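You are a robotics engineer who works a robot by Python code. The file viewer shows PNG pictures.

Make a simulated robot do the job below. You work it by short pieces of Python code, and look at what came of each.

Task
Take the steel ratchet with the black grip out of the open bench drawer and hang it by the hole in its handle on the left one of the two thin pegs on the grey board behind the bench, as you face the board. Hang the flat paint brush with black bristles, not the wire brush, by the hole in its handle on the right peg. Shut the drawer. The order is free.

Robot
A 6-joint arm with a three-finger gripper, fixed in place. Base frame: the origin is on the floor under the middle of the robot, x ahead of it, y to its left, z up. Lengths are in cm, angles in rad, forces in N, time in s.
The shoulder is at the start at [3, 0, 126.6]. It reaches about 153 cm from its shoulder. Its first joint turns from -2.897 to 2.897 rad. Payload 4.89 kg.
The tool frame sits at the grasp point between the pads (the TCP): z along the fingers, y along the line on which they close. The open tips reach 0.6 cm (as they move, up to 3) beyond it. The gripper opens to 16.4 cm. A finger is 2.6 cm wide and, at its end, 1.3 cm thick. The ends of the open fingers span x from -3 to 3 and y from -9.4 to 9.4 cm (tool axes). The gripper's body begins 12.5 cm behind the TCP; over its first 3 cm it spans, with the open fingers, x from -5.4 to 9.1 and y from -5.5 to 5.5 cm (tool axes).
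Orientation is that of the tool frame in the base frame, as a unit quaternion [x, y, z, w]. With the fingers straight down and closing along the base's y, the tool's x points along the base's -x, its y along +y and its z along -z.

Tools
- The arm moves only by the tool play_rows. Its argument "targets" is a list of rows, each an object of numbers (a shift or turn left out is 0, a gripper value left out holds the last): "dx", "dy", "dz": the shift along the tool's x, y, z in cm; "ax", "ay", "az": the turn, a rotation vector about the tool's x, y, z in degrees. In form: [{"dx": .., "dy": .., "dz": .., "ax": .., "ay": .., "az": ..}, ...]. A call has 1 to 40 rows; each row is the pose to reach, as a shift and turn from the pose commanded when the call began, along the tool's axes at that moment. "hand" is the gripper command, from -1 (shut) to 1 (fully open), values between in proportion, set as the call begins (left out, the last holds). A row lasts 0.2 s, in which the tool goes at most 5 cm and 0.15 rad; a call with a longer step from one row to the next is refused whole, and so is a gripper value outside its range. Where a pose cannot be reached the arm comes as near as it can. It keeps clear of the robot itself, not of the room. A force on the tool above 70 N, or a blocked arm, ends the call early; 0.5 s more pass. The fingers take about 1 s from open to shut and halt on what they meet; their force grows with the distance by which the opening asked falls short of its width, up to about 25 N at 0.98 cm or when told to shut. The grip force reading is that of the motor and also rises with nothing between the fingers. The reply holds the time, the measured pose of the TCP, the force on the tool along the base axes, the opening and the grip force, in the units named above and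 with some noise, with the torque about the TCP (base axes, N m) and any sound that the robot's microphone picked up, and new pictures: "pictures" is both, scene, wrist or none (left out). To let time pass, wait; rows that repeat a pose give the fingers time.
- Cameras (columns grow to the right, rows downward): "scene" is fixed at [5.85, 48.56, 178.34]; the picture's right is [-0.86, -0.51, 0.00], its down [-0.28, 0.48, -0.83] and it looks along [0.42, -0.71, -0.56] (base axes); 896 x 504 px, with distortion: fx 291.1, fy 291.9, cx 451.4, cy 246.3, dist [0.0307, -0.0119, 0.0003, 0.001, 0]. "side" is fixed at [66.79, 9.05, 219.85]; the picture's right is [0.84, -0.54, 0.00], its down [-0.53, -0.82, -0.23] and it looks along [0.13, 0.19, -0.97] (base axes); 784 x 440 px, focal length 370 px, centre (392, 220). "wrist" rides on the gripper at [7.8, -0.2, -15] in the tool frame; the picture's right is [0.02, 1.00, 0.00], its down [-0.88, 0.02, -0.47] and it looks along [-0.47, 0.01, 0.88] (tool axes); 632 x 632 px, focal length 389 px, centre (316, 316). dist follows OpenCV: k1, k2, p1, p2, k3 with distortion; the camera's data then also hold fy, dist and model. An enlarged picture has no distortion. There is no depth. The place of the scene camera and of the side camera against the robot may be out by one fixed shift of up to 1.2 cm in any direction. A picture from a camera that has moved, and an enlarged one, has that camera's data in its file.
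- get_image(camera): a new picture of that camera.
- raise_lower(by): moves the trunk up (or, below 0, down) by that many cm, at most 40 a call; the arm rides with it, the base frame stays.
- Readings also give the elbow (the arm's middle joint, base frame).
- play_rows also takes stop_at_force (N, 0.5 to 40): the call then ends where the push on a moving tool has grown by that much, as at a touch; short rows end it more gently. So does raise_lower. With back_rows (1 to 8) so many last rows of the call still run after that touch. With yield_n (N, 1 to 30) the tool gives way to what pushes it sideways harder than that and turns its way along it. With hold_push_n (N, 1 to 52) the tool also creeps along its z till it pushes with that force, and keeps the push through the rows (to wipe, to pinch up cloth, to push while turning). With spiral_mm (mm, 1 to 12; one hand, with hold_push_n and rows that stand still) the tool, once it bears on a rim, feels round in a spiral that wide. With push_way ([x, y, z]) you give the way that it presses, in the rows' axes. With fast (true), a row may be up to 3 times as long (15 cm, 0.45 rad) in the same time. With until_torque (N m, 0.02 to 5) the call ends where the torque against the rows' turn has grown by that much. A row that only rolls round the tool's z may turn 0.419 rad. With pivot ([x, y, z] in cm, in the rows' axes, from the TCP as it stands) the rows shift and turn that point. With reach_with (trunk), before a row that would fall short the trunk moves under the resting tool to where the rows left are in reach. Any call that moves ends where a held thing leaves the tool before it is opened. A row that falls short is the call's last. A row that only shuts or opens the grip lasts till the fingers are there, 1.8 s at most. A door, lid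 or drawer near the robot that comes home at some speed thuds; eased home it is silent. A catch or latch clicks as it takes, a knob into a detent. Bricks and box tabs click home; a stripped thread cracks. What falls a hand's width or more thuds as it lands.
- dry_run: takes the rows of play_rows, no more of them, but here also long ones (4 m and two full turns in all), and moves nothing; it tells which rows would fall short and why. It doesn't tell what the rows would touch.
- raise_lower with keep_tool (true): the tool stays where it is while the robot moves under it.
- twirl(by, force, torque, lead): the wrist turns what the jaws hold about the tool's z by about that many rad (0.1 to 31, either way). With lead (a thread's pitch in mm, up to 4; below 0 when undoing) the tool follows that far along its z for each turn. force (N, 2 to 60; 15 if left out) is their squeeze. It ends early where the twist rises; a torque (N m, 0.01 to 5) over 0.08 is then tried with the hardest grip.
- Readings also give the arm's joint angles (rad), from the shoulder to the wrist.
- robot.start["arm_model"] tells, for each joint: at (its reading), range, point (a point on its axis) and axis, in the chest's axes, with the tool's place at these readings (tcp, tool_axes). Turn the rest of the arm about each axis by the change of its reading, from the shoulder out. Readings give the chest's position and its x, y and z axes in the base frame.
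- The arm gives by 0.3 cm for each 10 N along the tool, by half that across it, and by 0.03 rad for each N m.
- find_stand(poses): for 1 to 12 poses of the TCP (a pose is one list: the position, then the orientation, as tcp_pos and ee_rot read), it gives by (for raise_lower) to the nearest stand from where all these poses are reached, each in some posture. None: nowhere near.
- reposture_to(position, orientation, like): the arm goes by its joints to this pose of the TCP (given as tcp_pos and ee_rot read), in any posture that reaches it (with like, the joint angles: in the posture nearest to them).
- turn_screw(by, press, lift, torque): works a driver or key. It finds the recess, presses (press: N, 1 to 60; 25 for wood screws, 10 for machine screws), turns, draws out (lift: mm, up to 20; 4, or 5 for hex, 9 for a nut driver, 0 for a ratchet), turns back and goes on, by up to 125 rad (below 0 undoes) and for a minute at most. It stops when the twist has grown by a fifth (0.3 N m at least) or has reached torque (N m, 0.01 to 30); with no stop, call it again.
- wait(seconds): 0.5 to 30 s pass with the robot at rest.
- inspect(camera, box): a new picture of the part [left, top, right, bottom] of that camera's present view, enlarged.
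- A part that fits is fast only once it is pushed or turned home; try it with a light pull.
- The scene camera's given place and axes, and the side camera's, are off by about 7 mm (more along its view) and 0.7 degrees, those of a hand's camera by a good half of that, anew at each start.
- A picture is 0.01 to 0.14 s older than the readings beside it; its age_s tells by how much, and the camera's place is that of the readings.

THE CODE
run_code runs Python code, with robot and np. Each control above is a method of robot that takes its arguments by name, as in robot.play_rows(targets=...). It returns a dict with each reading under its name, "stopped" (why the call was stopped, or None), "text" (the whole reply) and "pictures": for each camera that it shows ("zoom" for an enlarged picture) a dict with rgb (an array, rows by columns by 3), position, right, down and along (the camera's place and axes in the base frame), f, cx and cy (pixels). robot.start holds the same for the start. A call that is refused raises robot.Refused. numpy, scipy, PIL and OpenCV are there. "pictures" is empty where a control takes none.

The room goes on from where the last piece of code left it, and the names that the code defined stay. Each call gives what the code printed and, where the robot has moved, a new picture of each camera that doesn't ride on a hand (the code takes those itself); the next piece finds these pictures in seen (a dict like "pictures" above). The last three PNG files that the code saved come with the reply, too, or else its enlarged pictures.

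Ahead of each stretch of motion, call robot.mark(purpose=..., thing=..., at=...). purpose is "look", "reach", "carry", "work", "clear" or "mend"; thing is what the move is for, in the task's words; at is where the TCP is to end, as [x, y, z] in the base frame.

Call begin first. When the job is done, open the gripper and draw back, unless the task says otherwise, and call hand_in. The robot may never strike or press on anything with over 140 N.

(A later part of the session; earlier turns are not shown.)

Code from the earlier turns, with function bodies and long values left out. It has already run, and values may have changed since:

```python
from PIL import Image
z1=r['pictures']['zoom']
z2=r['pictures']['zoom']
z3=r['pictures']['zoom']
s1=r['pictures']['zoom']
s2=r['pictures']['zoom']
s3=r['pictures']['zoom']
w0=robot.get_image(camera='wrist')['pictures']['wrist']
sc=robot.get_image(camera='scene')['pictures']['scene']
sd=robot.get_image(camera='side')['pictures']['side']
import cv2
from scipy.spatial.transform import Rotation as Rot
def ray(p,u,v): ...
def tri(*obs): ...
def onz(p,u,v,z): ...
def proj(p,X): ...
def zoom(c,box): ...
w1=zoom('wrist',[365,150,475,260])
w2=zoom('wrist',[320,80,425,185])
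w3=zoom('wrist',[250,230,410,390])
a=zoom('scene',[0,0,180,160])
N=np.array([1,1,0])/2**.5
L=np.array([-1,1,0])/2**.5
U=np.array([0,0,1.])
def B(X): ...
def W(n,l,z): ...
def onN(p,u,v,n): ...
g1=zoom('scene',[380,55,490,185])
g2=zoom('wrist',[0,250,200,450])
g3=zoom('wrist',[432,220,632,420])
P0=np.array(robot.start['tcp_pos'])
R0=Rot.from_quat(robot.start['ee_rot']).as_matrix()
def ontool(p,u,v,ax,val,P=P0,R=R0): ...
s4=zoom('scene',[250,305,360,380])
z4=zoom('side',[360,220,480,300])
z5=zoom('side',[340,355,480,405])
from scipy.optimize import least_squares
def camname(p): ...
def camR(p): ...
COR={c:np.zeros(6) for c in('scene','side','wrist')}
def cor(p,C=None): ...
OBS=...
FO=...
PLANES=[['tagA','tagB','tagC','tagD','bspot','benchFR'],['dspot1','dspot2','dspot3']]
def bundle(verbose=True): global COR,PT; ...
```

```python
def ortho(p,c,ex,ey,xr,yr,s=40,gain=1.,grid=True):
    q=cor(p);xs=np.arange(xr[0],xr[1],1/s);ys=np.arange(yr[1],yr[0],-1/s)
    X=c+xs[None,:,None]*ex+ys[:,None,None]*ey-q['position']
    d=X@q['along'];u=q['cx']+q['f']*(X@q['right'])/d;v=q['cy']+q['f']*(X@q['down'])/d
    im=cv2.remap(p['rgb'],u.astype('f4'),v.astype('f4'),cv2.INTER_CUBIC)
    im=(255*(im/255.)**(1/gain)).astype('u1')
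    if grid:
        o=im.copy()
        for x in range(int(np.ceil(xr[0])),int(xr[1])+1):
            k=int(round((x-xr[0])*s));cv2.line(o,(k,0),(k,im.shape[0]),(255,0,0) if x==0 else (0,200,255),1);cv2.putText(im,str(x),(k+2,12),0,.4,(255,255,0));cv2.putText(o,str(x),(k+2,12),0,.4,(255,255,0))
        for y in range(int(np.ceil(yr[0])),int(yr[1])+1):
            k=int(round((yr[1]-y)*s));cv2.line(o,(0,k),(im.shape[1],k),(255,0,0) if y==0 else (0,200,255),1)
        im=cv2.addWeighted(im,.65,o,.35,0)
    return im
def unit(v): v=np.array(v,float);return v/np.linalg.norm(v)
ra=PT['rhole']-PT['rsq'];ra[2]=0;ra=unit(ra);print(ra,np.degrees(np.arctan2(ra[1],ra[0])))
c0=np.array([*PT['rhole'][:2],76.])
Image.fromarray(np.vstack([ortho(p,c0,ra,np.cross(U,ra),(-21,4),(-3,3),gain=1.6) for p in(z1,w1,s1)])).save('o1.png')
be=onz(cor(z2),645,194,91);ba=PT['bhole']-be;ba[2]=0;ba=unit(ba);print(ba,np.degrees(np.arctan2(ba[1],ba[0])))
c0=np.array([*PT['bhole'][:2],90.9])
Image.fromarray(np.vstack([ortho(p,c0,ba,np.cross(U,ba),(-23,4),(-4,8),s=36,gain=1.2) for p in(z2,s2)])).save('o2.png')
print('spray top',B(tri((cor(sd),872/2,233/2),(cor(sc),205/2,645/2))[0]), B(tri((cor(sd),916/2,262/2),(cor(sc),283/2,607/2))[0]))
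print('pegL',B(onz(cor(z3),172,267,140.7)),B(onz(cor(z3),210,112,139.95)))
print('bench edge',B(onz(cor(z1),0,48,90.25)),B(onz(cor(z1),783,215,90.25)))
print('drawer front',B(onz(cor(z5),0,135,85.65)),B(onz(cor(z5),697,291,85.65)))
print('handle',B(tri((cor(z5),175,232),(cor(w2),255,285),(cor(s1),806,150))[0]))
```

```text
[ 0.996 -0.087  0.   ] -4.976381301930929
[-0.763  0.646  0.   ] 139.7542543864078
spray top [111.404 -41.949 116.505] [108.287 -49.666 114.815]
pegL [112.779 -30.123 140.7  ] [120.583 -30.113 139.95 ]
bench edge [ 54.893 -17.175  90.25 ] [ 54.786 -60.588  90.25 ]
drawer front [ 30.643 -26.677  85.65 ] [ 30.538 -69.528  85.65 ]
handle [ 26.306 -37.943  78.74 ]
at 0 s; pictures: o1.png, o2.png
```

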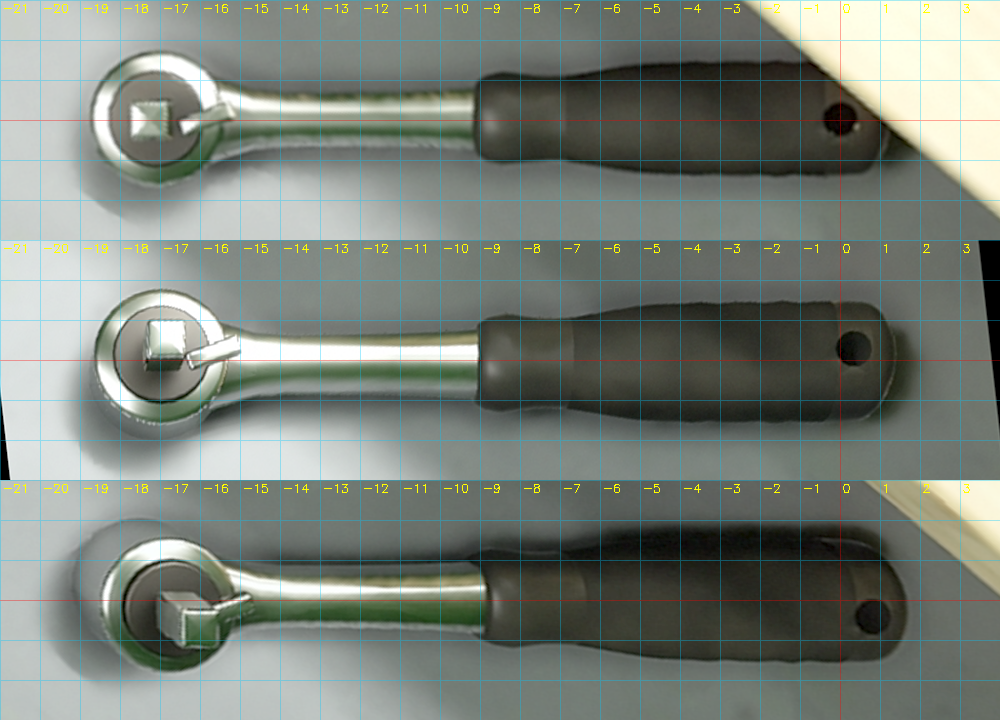

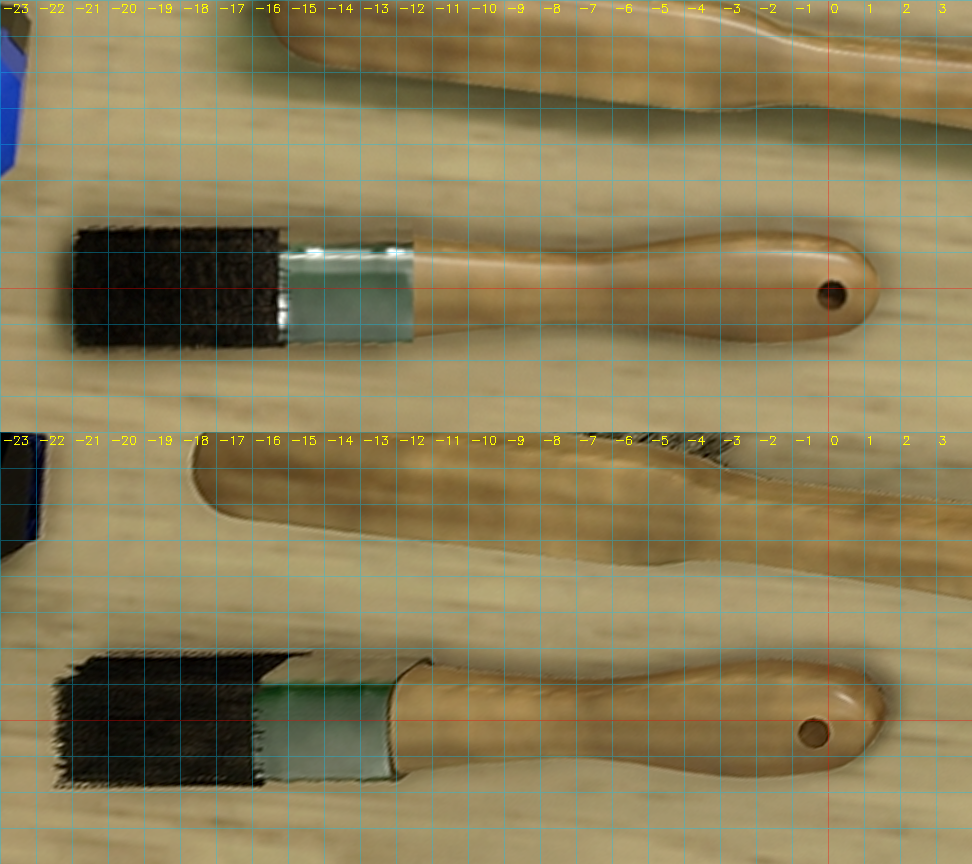

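```python
from scipy.interpolate import CubicSpline, PchipInterpolator
from scipy.spatial.transform import Slerp
from scipy.ndimage import gaussian_filter1d
def frame(x,z):
    z=unit(z);x=unit(np.array(x)-z*(z@np.array(x)));return np.array([x,np.cross(z,x),z]).T
CMD=[np.array([49.37,-17.15,150.92]),frame([-1,0,0],[0,0,-1])]
def path(wps,v=4.2,w=.125,ramp=3,blend=5.,start=None,vend=None):
    pts=[start or CMD]+list(wps);P=np.array([p for p,_ in pts],float);Rs=Rot.from_matrix([r for _,r in pts])
    seg=np.maximum(np.linalg.norm(np.diff(P,axis=0),axis=1)/v,(Rs[:-1].inv()*Rs[1:]).magnitude()/w)+1e-6
    s=np.r_[0,np.cumsum(seg)];M=1500;t=np.linspace(0,s[-1],M)
    X=np.array([np.interp(t,s,P[:,i]) for i in range(3)]).T;Q=Slerp(s,Rs)(t).as_quat()
    for i in range(1,M):
        if Q[i]@Q[i-1]<0:Q[i]*=-1
    Y=np.c_[X,Q]
    if len(pts)>2 and blend>0:
        sg=blend/v/s[-1]*M
        Yp=np.r_[2*Y[0]-Y[:0:-1],Y,2*Y[-1]-Y[-2::-1]];Y=gaussian_filter1d(Yp,sg,axis=0,truncate=3)[M-1:2*M-1]
    X=Y[:,:3];RR=Rot.from_quat(Y[:,3:])
    c=np.r_[0,np.cumsum(np.maximum(np.linalg.norm(np.diff(X,axis=0),axis=1)/v,(RR[:-1].inv()*RR[1:]).magnitude()/w)+1e-9)]
    n=2
    while True:
        k=np.arange(n);sp=np.minimum(1,np.minimum((k+1)/(ramp+1),(n-k)/(ramp+1)))
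        if sp.sum()>=c[-1]:break
        n+=1
    cc=np.minimum(np.cumsum(sp)/sp.sum()*c[-1],c[-1])
    Xo=np.array([np.interp(cc,c,X[:,i]) for i in range(3)]).T;Ro=Slerp(c,RR)(cc).as_matrix()
    return [(x,r) for x,r in zip(Xo,Ro)]
def rows(ps,base=None):
    P,R=base or CMD;out=[]
    for p,r in ps:
        d=R.T@(p-P);a=np.degrees(Rot.from_matrix(R.T@r).as_rotvec())
        out.append(dict(zip(['dx','dy','dz','ax','ay','az'],map(float,np.r_[d,a].round(4)))))
    return out
def meas(r): return np.array(r['tcp_pos']),Rot.from_quat(r['ee_rot']).as_matrix()
def play(ps,**kw):
    global CMD,LAST
    r=robot.play_rows(targets=rows(ps),**kw);LAST=r;p,R=meas(r)
    CMD=[p,R] if r['stopped'] else [ps[-1][0].copy(),ps[-1][1].copy()]
    print(r['text']);print('B',B(p),'err',p-ps[-1][0],np.degrees(Rot.from_matrix(R@ps[-1][1].T).as_rotvec()),'stopped:',r['stopped'])
    return r
def dry(ps): print(robot.dry_run(targets=rows(ps))['text'])
def pq(p,R): return [float(x) for x in np.r_[p,Rot.from_matrix(R).as_quat()]]
t5=np.radians(5);H=N*np.cos(t5)-U*np.sin(t5);V=N*np.sin(t5)+U*np.cos(t5)
Rg=frame(-ra,-U);Pg=np.array([*PT['rhole'][:2],78.1])-12.2*ra
RhL=frame(-V,H);PhL=W(112.78,-30.12,140.7)-12.2*V+4*H
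Rb=frame(ba,-U);Pb=np.array([*PT['bhole'][:2],93.4])-7.8*ba
RhR=frame(V,H);PhR=W(112.73,-45.1,140.7)-7.8*V+4*H
td=np.radians(35);Rd=frame(-N,N*np.sin(td)-U*np.cos(td))
keys=[(Pg,Rg),(PhL,RhL),(Pb,Rb),(PhR,RhR),(W(22,-38,81),Rd),(W(51,-38,81),Rd)]
print(robot.find_stand(poses=[pq(*k) for k in keys])['text'])
for k in keys: print(k[0],robot.find_stand(poses=[pq(*k)])['text'])
ps=path([(Pg+[-1,-1,28],Rg),(Pg+[0,0,14],Rg)]);print(len(ps));dry(ps+[(Pg,Rg)])
```

```text
by: None
[58.386  7.157 78.1  ] by: -20.0
[103.111  60.515 128.198] by: 0.0
[87.42  43.605 93.4  ] by: 0.0
[113.94   50.159 132.581] by: 0.0
[ 42.426 -11.314  81.   ] by: None
[62.933  9.192 81.   ] by: -30.0
19
would fall short: row 19, 20 (row 19: joint 3 at its end (1 is at the shoulder); short by 0.4 cm and 0.0 rad; the last pose is in reach with the trunk moved by -15.0 cm; with reach_with the robot looks for a place from which the rows are in reach)
at 0 s; pictures: scene, side
```

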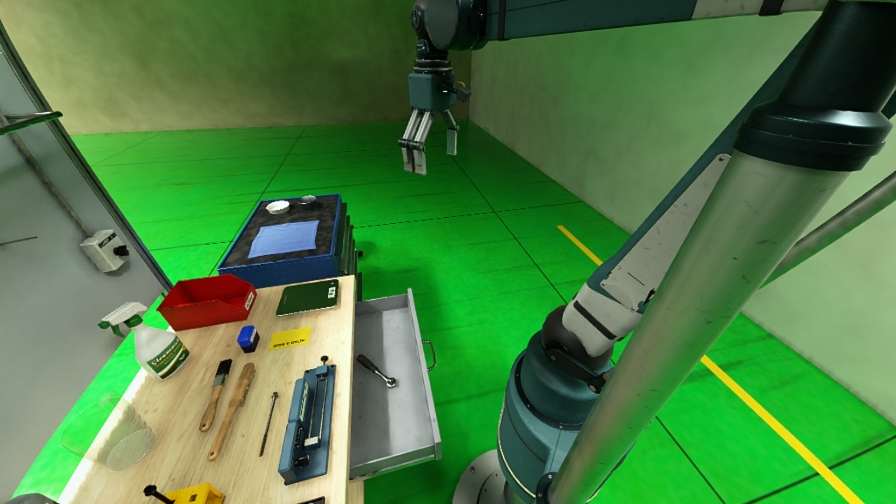

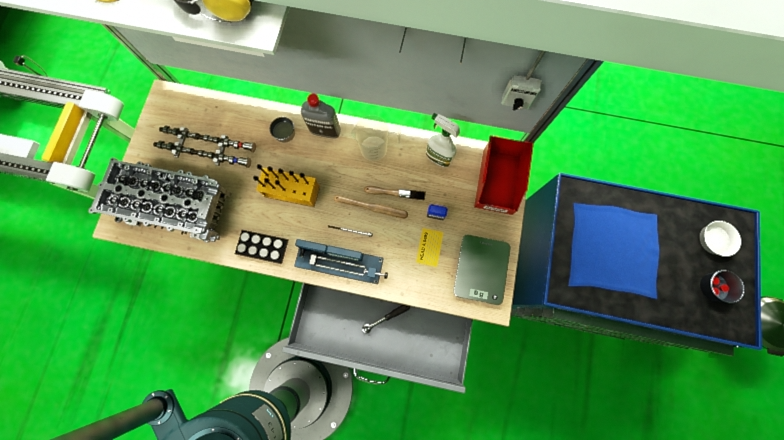

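```python
for z in(100,110,120): print(z,[ (onz(cor(sd),u/2,v/2,z)[:2].round(1), B(onz(cor(sd),u/2,v/2,z))[0].round(1)) for u,v in[(520,782),(580,860),(450,797)]])
def Rdr(deg,sg=-1): t=np.radians(deg);return frame(sg*N,N*np.sin(t)-U*np.cos(t))
for deg in(0,10,20,30):
    for l in(-38,-50):
        print(deg,l,robot.find_stand(poses=[pq(W(21,l,81),Rdr(deg))])['text'],robot.find_stand(poses=[pq(W(50,l,81),Rdr(deg))])['text'])
print(robot.find_stand(poses=[pq(*k) for k in keys[:4]]+[pq(W(21,-38,81),Rdr(15)),pq(W(50,-38,81),Rdr(25))])['text'])
a=zoom('scene',[430,280,720,504]);b=zoom('scene',[320,420,460,504]);c=zoom('wrist',[470,0,632,162])
```

```text
100 [(array([19.4, 10.4]), np.float64(21.1)), (array([21.7, -3.8]), np.float64(12.7)), (array([ 9.7, 14.3]), np.float64(17.0))]
110 [(array([23.4, 10.3]), np.float64(23.8)), (array([25.5, -2.7]), np.float64(16.1)), (array([14.5, 13.9]), np.float64(20.0))]
120 [(array([27.4, 10.2]), np.float64(26.5)), (array([29.2, -1.6]), np.float64(19.5)), (array([19.3, 13.4]), np.float64(23.1))]
0 -38 by: -20.0 by: -10.0
0 -50 by: -20.0 by: -10.0
10 -38 by: -30.0 by: -20.0
10 -50 by: -20.0 by: -10.0
20 -38 by: -30.0 by: -20.0
20 -50 by: -20.0 by: -10.0
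30 -38 by: -30.0 by: -20.0
30 -50 by: -20.0 by: -20.0
by: -30.0
at 0 s; pictures: scene, side, 049_zoom.png, 050_zoom.png, 051_zoom.png
```

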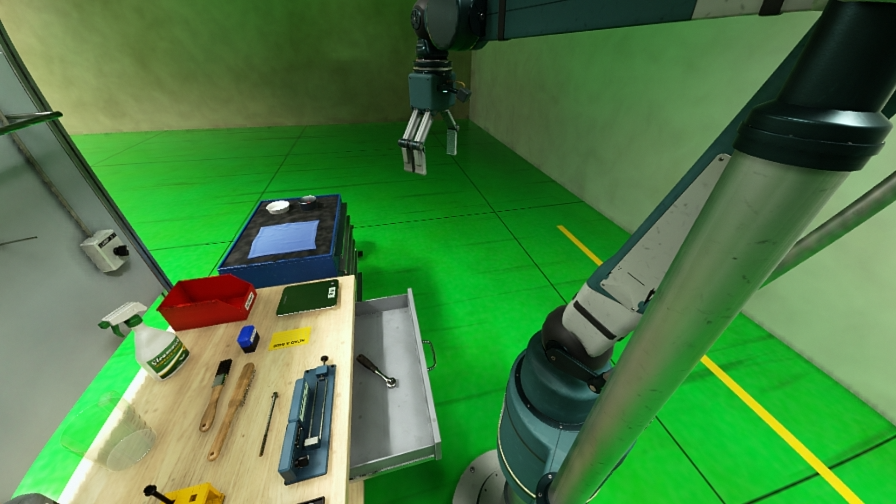

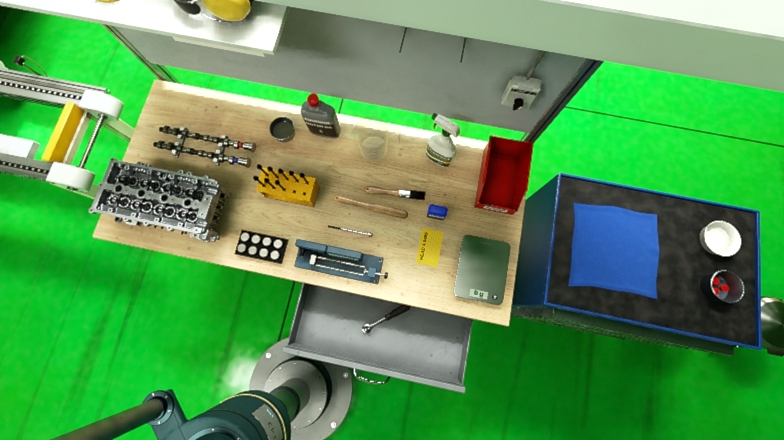

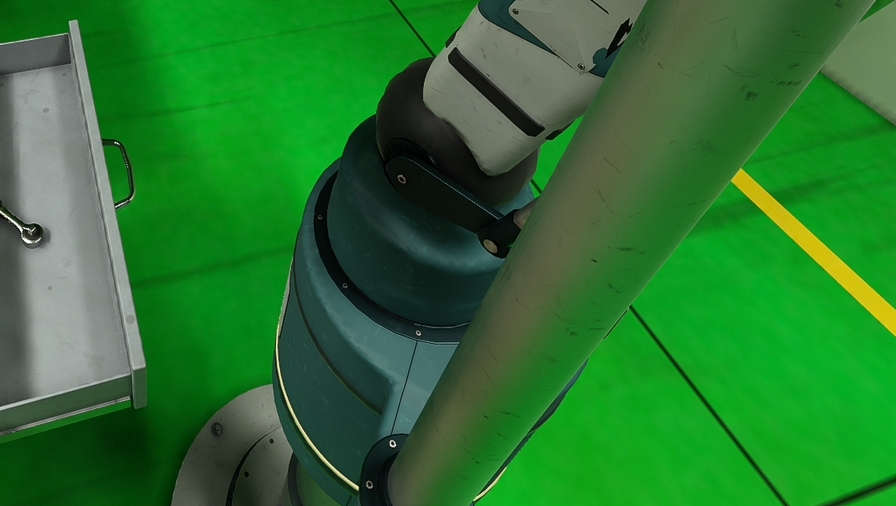

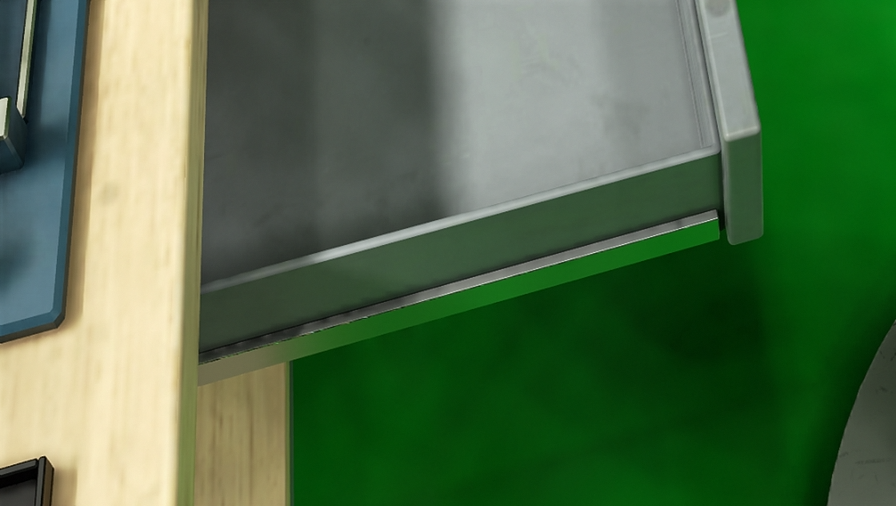

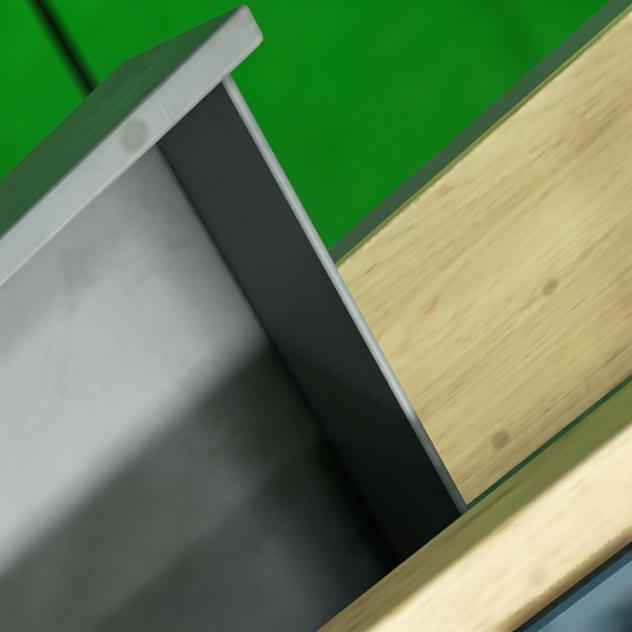

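```python
def camname(p):
    if np.allclose(p['along'],sc['along'],atol=.005) and np.allclose(p['position'][:2],sc['position'][:2],atol=.5): return 'scene'
    if np.allclose(p['along'],sd['along'],atol=.005) and np.allclose(p['position'][:2],sd['position'][:2],atol=.5): return 'side'
    return 'wrist'
OBS['frspot']=[(b,718,7),(c,133,134)]
robot.mark(purpose='reach',thing='steel ratchet with the black grip',at=Pg.round(1).tolist())
r=robot.raise_lower(by=-30);print(r['text'])
CMD[0]=CMD[0]+[0,0,-30]
for cam in('scene','side','wrist'):
    p=robot.get_image(camera=cam)['pictures'][cam];print(cam,p['position'],p['along'])
Image.fromarray(p['rgb']).save('w.png')
def look(cam,X,half):
    p=robot.get_image(camera=cam)['pictures'][cam];u,v=proj(cor(p),X);h,w=p['rgb'].shape[:2]
    hw=half*w/h;u=np.clip(u,hw,w-hw);v=np.clip(v,half,h-half)
    return zoom(cam,[u-hw,v-half,u+hw,v+half])
def show(p,name,pts=(),gain=1.):
    im=(255*(p['rgb']/255.)**(1/gain)).astype('u1').copy()
    for X in pts:
        u,v=proj(cor(p),X)
        if abs(u)<5000 and abs(v)<5000: cv2.drawMarker(im,(int(round(u)),int(round(v))),(255,0,0),cv2.MARKER_CROSS,9,1)
    Image.fromarray(im).save(name)
w4=look('wrist',(PT['rhole']+PT['rsq'])/2+[0,3,0],75);show(w4,'w4.png',PT.values(),1.4)
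print({n:proj(cor(w4),PT[n]).round(1) for n in('rhole','rsq','dspot1','dspot2')})
```

```text
time_s: 4.2
tcp_pos: [49.45, -17.25, 121.01]
ee_rot: [0.0, 1.0, 0.0, -0.001]
ft_force: [-0.3, -0.5, 0.1]
moment: [-0.02, 0.01, 0.0]
gripper_width: 16.41
gripper_force: 0.2
joint angles: [0.354, -0.258, 0.0, 1.63, 0.0, 1.571, -0.354]
elbow: [-11.24, 5.58, 154.26]
trunk travel left (down, up): [-1.3, 37.7]
chest position: [0.02, 0.07, 96.68]
chest axes: [[1.0, 0.0, 0.0], [0.0, 1.0, 0.0], [0.0, 0.0, 1.0]]
scene [  5.85  48.56 178.34] [ 0.42  -0.714 -0.561]
side [ 66.79   9.05 219.85] [ 0.125  0.193 -0.973]
wrist [ 41.5  -17.34 135.88] [ 0.473  0.01  -0.881]
{'rhole': array([169.1, 514.2]), 'rsq': array([313.6,  86.6]), 'dspot1': array([360.4, 334.6]), 'dspot2': array([329.7, 432.8])}
at 4 s; pictures: scene, side, w.png, w4.png
```

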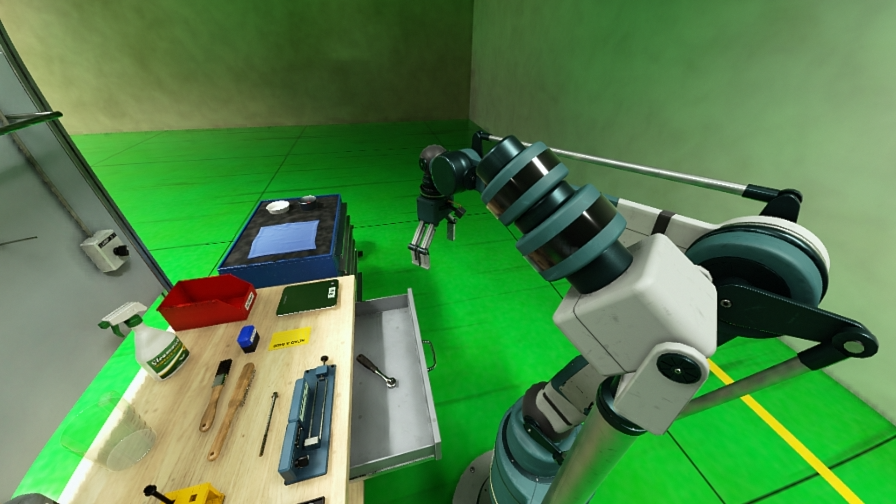

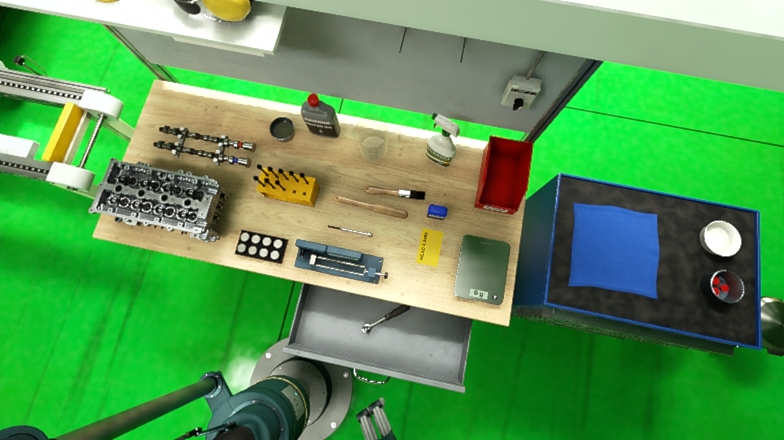

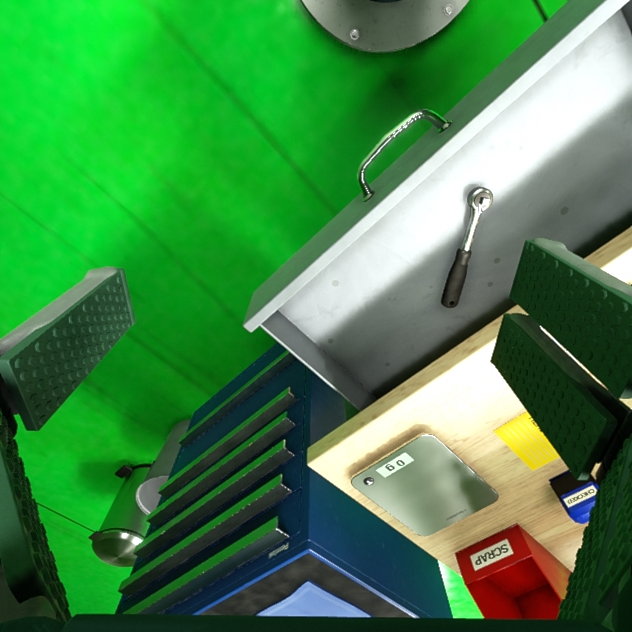

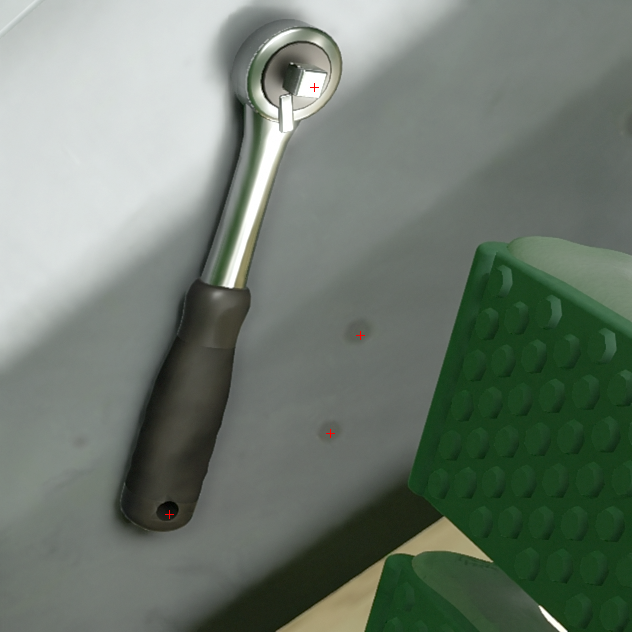

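```python
for n,uv in dict(rhole=(167,511),rsq=(311,84),dspot1=(358,332),dspot2=(330,431)).items(): OBS[n].append((w4,*uv))
wh=look('wrist',W(27,-38,79),60)
def hand(w): return -1+2*w/16.4
ps=path([(Pg+[-.5,-1,24],Rg),(Pg+[0,0,8],Rg)],blend=4);print(len(ps));dry(ps+[(Pg,Rg)])
r=play(ps,hand=hand(4.8),pictures='wrist');w5=r['pictures']['wrist'];show(w5,'w5.png')
w6=look('wrist',PT['rsq'],53);show(w6,'w6.png',PT.values(),1.2)
w7=look('wrist',PT['rhole'],53);show(w7,'w7.png',PT.values(),1.6)
```

```text
15
every row is in reach
time_s: 7.6
tcp_pos: [58.19, 7.08, 85.95]
ee_rot: [0.041, 0.999, 0.001, -0.001]
ft_force: [-0.4, 0.3, -0.5]
moment: [0.05, -0.06, 0.01]
gripper_width: 4.73
gripper_force: 0.0
joint angles: [-0.127, 0.136, 0.0, 2.381, 0.002, 1.571, 0.209]
elbow: [10.77, 1.26, 155.52]
joints allow a turn about the tool's z of: [2.793, -3.142]
trunk travel left (down, up): [-1.3, 37.7]
chest position: [0.01, 0.07, 96.68]
chest axes: [[1.0, 0.0, 0.0001], [0.0, 1.0, 0.0], [-0.0001, 0.0, 1.0]]
B [ 46.153 -36.14   85.95 ] err [-0.196 -0.077 -0.15 ] [0.119 0.11  0.276] stopped: None
at 8 s; pictures: scene, side, w5.png, w6.png, w7.png
```

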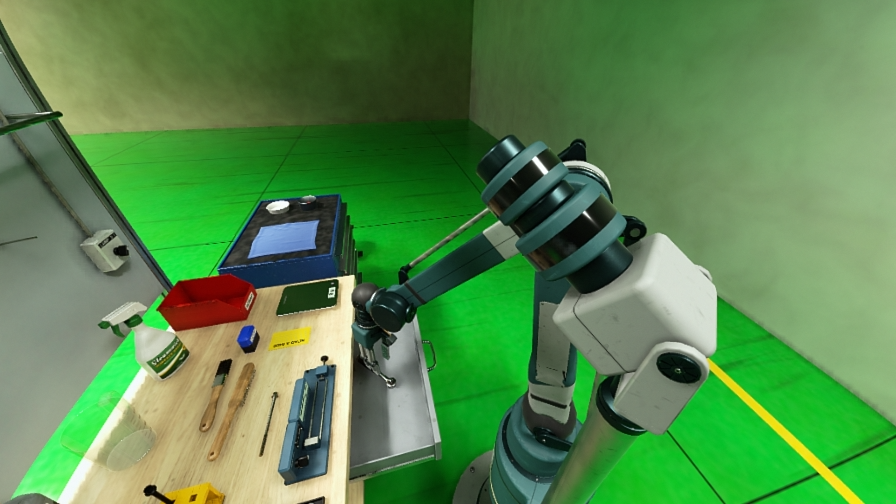

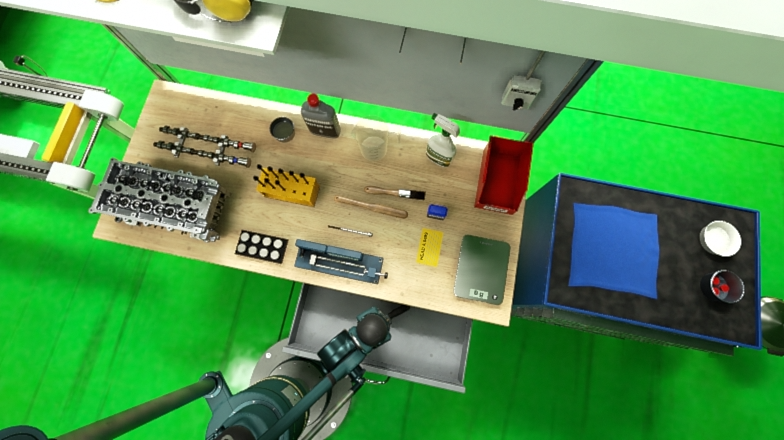

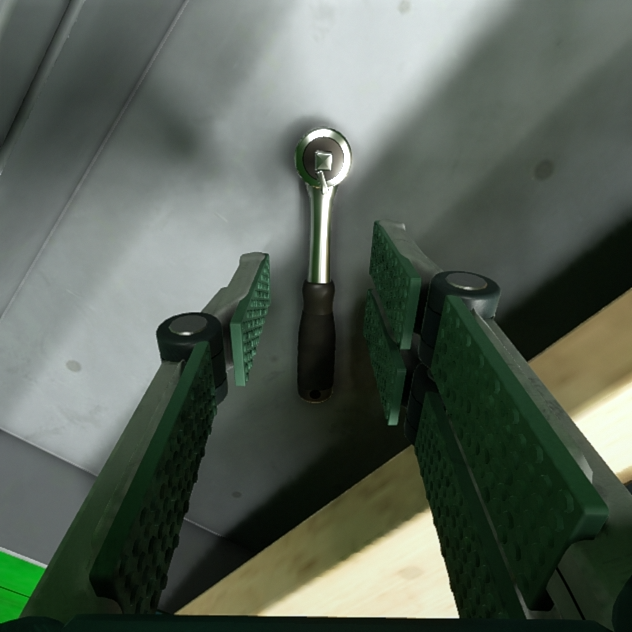

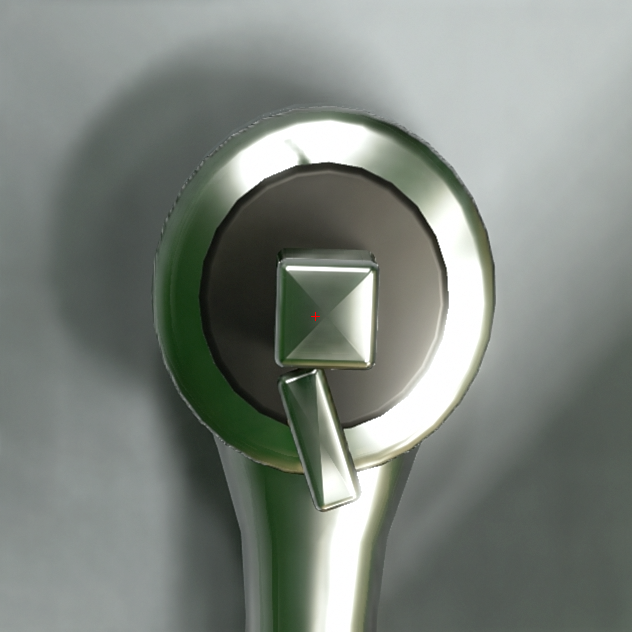

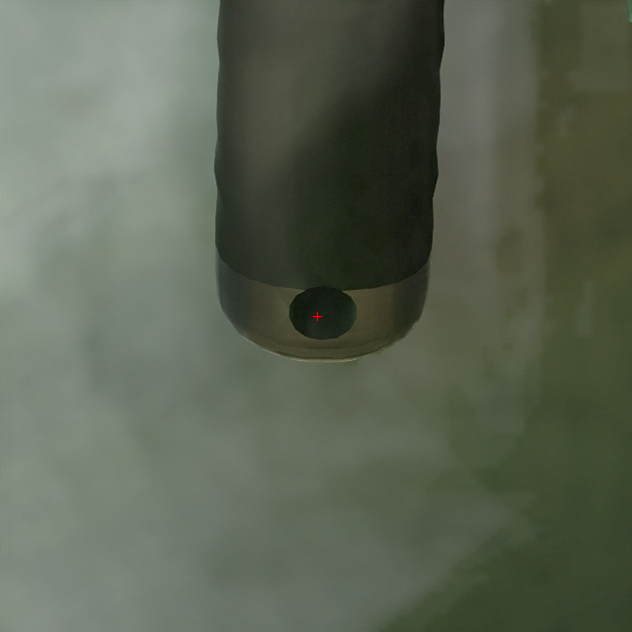

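```python
POFF={}
def pkey(p): return tuple(np.round(p['position'],2))
def cor(p,C=None,O=None):
    nm=camname(p);c=(C or COR)[nm];Rc=camR(p);q=dict(p)
    if nm=='wrist': c=c+(POFF if O is None else O).get(pkey(p),np.zeros(6))
    q['position']=np.array(p['position'])+Rc@c[:3]
    q['right'],q['down'],q['along']=(Rc@Rot.from_rotvec(c[3:]).as_matrix()).T
    return q
CT=R0.T@(w0['position']-P0);CR=R0.T@camR(w0)
P5,R5=meas(LAST);print(CT,R5.T@(w5['position']-P5),CR,R5.T@camR(w5))
def toolcam(p,C=None):
    c=(C or COR)['wrist'];q=dict(p);q['position']=CT+CR@c[:3]
    q['right'],q['down'],q['along']=(CR@Rot.from_rotvec(c[3:]).as_matrix()).T;return q
w8=zoom('wrist',[491,116,597,222]);w9=zoom('wrist',[230,190,420,380]);w10=zoom('wrist',[184,441,290,547])
```

```text
[  7.72   -0.21  -14.975] [  7.624  -0.124 -15.064] [[ 0.022 -0.88  -0.475]
 [ 1.     0.02   0.011]
 [-0.    -0.475  0.88 ]] [[ 0.021 -0.88  -0.475]
 [ 1.     0.019  0.008]
 [ 0.002 -0.475  0.88 ]]
at 8 s; pictures: 069_zoom.png, 070_zoom.png, 071_zoom.png
```

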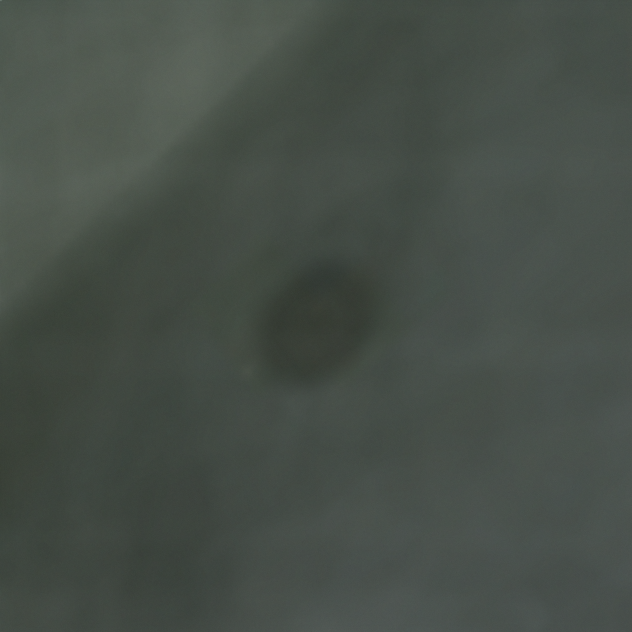

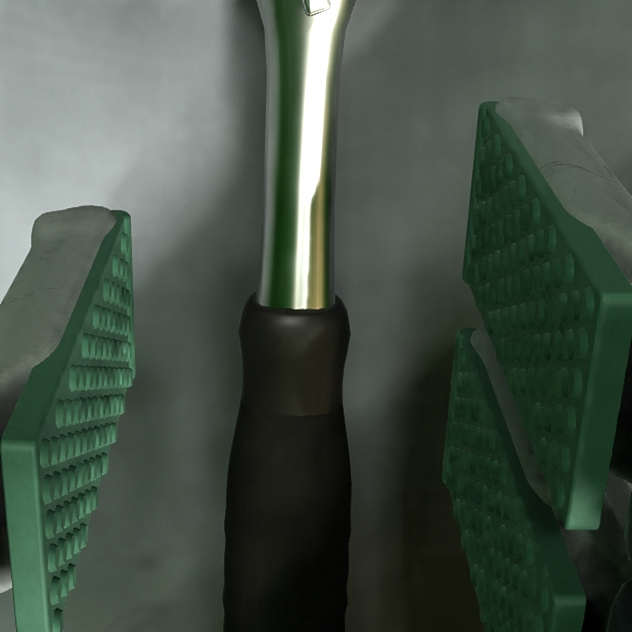

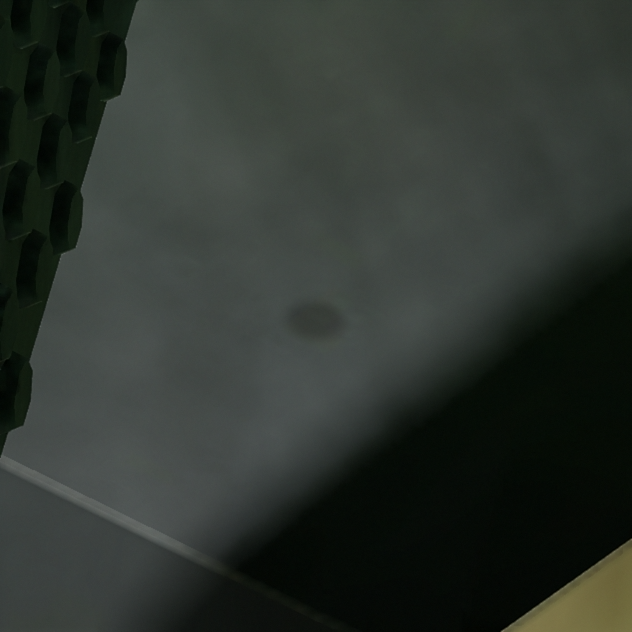

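```python
CT=np.array([7.77,-.19,-15.0]);CR=camR(dict(right=[.0215,1,.001],down=[-.8803,.0195,-.4743],along=[-.4743,.0095,.8803]))
def bundle(verbose=True,only=None):
    global COR,PT,POFF
    names=list(OBS);X0=np.concatenate([tri(*[(cor(p),u,v) for p,u,v in OBS[n]])[0] for n in names])
    ks=sorted({pkey(p) for n in names for p,u,v in OBS[n] if camname(p)=='wrist'});nk=len(ks)
    pics={id(p):p for n in names for p,u,v in OBS[n]};pics.update({id(f[0]):f[0] for f in FO})
    info={i:(camname(p),camR(p),pkey(p)) for i,p in pics.items()}
    def unpack(x):
        return {'scene':x[0:6],'side':x[6:12],'wrist':x[12:18]},x[18:21],x[21],dict(zip(ks,x[22:22+6*nk].reshape(-1,6))),dict(zip(names,x[22+6*nk:].reshape(-1,3)))
    def res(x,rep=False):
        C,sh,zt,O,P=unpack(x);r=[];cache={}
        def cc(p):
            nm,Rc,k=info[id(p)]
            if k not in cache:
                c=C[nm]+(O[k] if nm=='wrist' else 0);R2=Rc@cv2.Rodrigues(c[3:].copy())[0]
                cache[k]=dict(position=p['position']+Rc@c[:3],right=R2[:,0],down=R2[:,1],along=R2[:,2])
            return {**p,**cache[k]}
        for n in names:
            e=[(proj(cc(p),P[n])-[u,v])/(1.5 if p['f']>700 else .8) for p,u,v in OBS[n]]
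            r+=list(np.concatenate(e))
            if rep and (only is None or n in only): print(n,P[n],B(P[n]),np.linalg.norm(e,axis=1).round(1))
        for p,u,v,t in FO:
            t=np.array(t)+[0,0,zt]
            e=(proj(toolcam(p,C),t)-[u,v])/6 if info[id(p)][0]=='wrist' else (proj(cc(p),P0+R0@t)-[u,v])/3
            r+=list(e)
        for pl in PLANES:
            z=np.array([P[n][2] for n in pl]);r+=list((z-z.mean())/.05)
        r+=list((C['scene'][:3]-Rsc.T@sh)/[.4,.4,.7])+list((C['side'][:3]-Rsd.T@sh)/[.4,.4,.7])+list(sh/.55)
        r+=list(C['scene'][3:]/.008)+list(C['side'][3:]/.008)+list(C['wrist'][:3]/[.25,.25,.4])+list(C['wrist'][3:]/.005)+[(zt-.5)/.15]
        for k in ks: r+=list(O[k]/[.08,.08,.08,.0015,.0015,.0015])
        return np.array(r)
    x0=np.concatenate([COR['scene'],COR['side'],COR['wrist'],np.zeros(3),[.5]]+[POFF.get(k,np.zeros(6)) for k in ks]+[X0])
    s=least_squares(res,x0,loss='soft_l1',f_scale=2,x_scale='jac',max_nfev=25)
    COR,sh,zt,POFF,PT=unpack(s.x)
    if verbose: res(s.x,True);print({k:(v[:3],np.degrees(v[3:])) for k,v in COR.items()},sh,zt);print({k:v[:3] for k,v in zip(range(nk),POFF.values())})
Rsc=camR(sc);Rsd=camR(sd)
OBS['rsq'].append((w6,326,316));OBS['rhole'].append((w7,323,313))
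OBS['dspot4']=[(w8,316,323),(z1,148,92),(p,564,211)];PLANES[1].append('dspot4')
OBS['dspot5']=[(w10,315,320),(w3,469,264)];PLANES[1].append('dspot5')
bundle()
tc=toolcam(w9);I=np.eye(3);O3=np.zeros(3)
print('tips',ontool(tc,130,212,0,1.3,O3,I),ontool(tc,134,383,0,-1.3,O3,I),ontool(tc,481,102,0,3,O3,I),ontool(tc,463,280,0,.4,O3,I),ontool(tc,443,480,0,-3,O3,I))
ra=PT['rhole']-PT['rsq'];ra[2]=0;ra=unit(ra);print(np.degrees(np.arctan2(ra[1],ra[0])))
c0=np.array([*PT['rhole'][:2],76.1])
Image.fromarray(np.vstack([ortho(q,c0,ra,np.cross(U,ra),(-21,4),(-3,3),gain=1.6) for q in(w5,w4,s1)])).save('o1.png')
```

```text
rhole [70.642  6.165 76.992] [ 54.31  -45.592  76.992] [0.6 0.4 0.3 0.5 0.2]
rsq [53.611  7.664 77.898] [ 43.328 -32.489  77.898] [0.8 0.6 0.3 0.3 0.1]
benchFR [ 95.192 -17.499  90.129] [ 54.937 -79.685  90.129] [0.7 0.3 0.2]
drR [ 70.839 -27.524  85.526] [ 30.628 -69.553  85.526] [0.5 0.4]
tagA [81.291 17.198 90.129] [ 69.642 -45.32   90.129] [0.6 0.9 0.8]
tagB [86.546 11.845 90.135] [ 69.573 -52.822  90.135] [0.6 0.4 0.8]
tagC [95.594 20.736 90.136] [ 82.258 -52.932  90.136] [0.3 0.5 0.2]
tagD [90.229 26.101 90.137] [ 82.257 -45.345  90.137] [0.4 0.4]
scr1 [66.071 19.313 91.425] [ 60.376 -33.063  91.425] [0.2 0.4 0.2]
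scr2 [71.306 24.562 91.524] [ 67.789 -33.053  91.524] [0.1 0.1]
bspot [71.232 10.953 90.124] [ 58.113 -42.624  90.124] [0.6 0.7]
dspot1 [63.764 13.138 74.642] [ 54.378 -35.798  74.642] [0.5 0.4 0.9 0.2]
dspot2 [67.969 12.947 74.682] [ 57.217 -38.906  74.682] [1.3 0.4 0.9]
dspot3 [ 68.476 -13.52   74.656] [ 38.859 -57.98   74.656] [0.3 0.3]
bhole [81.588 48.807 91.32 ] [ 92.203 -23.179  91.32 ] [0.2 0.2]
whole [70.461 51.08  94.095] [ 85.943 -13.704  94.095] [0.4 0.3]
pRtip [111.732  47.924 140.772] [112.894 -45.119 140.772] [0.2 0.1]
pRbase [117.285  53.449 140.023] [120.727 -45.139 140.023] [0. 0.]
frspot [30.6   14.003 85.543] [ 31.539 -11.736  85.543] [0.3 0.3]
dspot4 [55.323 21.63  74.654] [ 54.414 -23.824  74.654] [0.1 0.2 0.8]
dspot5 [85.112 -2.696 74.65 ] [ 58.277 -62.09   74.65 ] [0.1 0.4]
{'scene': (array([0.435, 0.889, 0.999]), array([-0.578,  0.121, -0.71 ])), 'side': (array([-0.136,  0.092,  0.477]), array([-0.228, -0.154,  0.511])), 'wrist': (array([-0.128,  0.086,  0.368]), array([-0.204,  0.082, -0.069]))} [-0.199 -0.017 -0.63 ] 0.4307220679622177
{0: array([ 0.019,  0.028, -0.013]), 1: array([0.   , 0.001, 0.001]), 2: array([-0.013, -0.01 ,  0.011])}
tips [ 1.3   -2.384  2.776] [-1.3   -2.389  2.546] [3.    2.424 2.692] [0.4   2.415 2.719] [-3.     2.403  2.738]
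-5.030969832758602
at 8 s; pictures: o1.png
```

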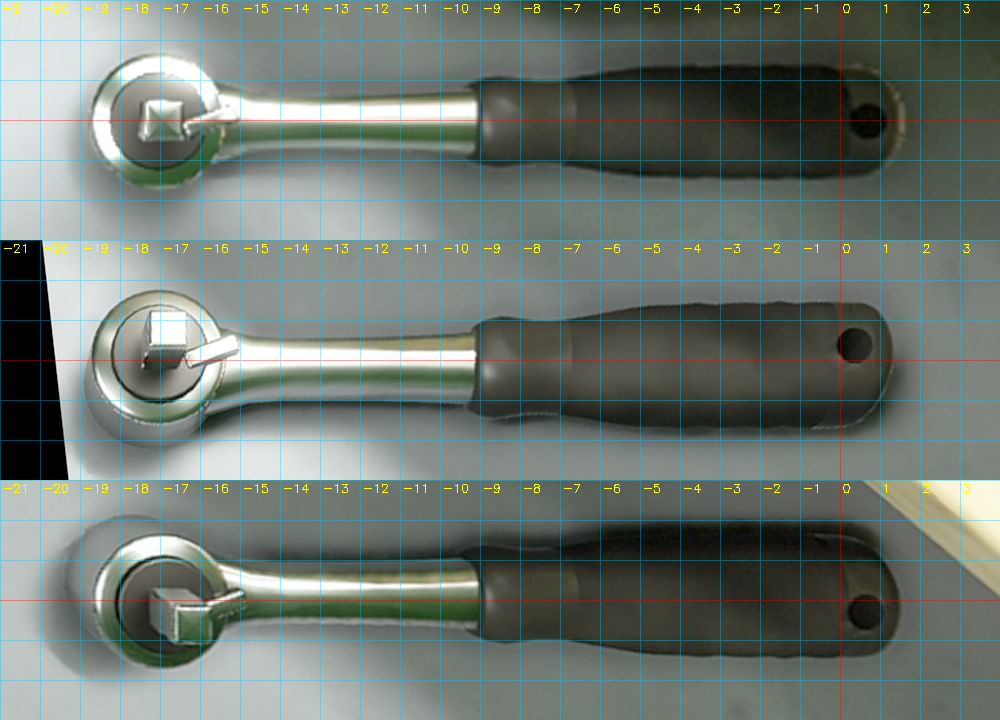

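```python
Rg=frame(-Rot.from_euler('z',-.2,degrees=True).apply(ra),-U)
Pg=np.array([*PT['rhole'][:2],77.68])-12.3*ra+[.05,.03,.09]
robot.mark(purpose='reach',thing='steel ratchet with the black grip',at=Pg.round(1).tolist())
ps=path([(Pg,Rg)],v=1.8,ramp=3);print(len(ps))
r=play(ps)
if not r['stopped'] and abs(r['ft_force'][2])<5:
    r=play([tuple(CMD)],hand=-1,pictures='wrist');w11=r['pictures']['wrist'];show(w11,'w.png',[PT['rhole'],PT['rsq']],1.3)
    w12=look('wrist',PT['rhole'],53);show(w12,'w12.png',[PT['rhole']],1.6)
    w13=look('wrist',PT['rsq'],70);show(w13,'w13.png',[PT['rsq']],1.2)
```

```text
8
time_s: 9.4
tcp_pos: [58.47, 7.21, 77.79]
ee_rot: [0.045, 0.999, 0.001, 0.001]
ft_force: [-0.5, -0.7, -0.9]
moment: [-0.04, 0.02, -0.04]
gripper_width: 4.73
gripper_force: 0.0
joint angles: [-0.129, 0.281, 0.0, 2.573, 0.002, 1.569, 0.222]
elbow: [19.17, 1.9, 153.68]
joints allow a turn about the tool's z of: [2.793, -3.142]
trunk travel left (down, up): [-1.3, 37.7]
chest position: [0.03, 0.07, 96.68]
chest axes: [[1.0, 0.0, -0.0001], [0.0, 1.0, 0.0], [0.0001, 0.0, 1.0]]
B [ 46.443 -36.246  77.79 ] err [ 0.031 -0.063  0.02 ] [ 0.109 -0.12   0.073] stopped: None
time_s: 10.6
tcp_pos: [58.44, 7.21, 77.83]
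ee_rot: [0.046, 0.999, 0.001, 0.0]
ft_force: [0.7, 0.1, 1.2]
mean force: [0.04, -0.14, 0.21]
moment: [-0.05, -0.37, 0.04]
gripper_width: 1.64
gripper_force: 25.3
joint angles: [-0.129, 0.279, 0.0, 2.573, 0.002, 1.571, 0.222]
elbow: [19.17, 1.9, 153.68]
joints allow a turn about the tool's z of: [2.793, -3.142]
trunk travel left (down, up): [-1.3, 37.7]
chest position: [0.02, 0.07, 96.68]
chest axes: [[1.0, 0.0, 0.0], [0.0, 1.0, 0.0], [0.0, 0.0, 1.0]]
B [ 46.422 -36.225  77.83 ] err [ 0.001 -0.063  0.06 ] [ 0.114 -0.005 -0.042] stopped: None
at 11 s; pictures: scene, side, w.png, w12.png, w13.png
```

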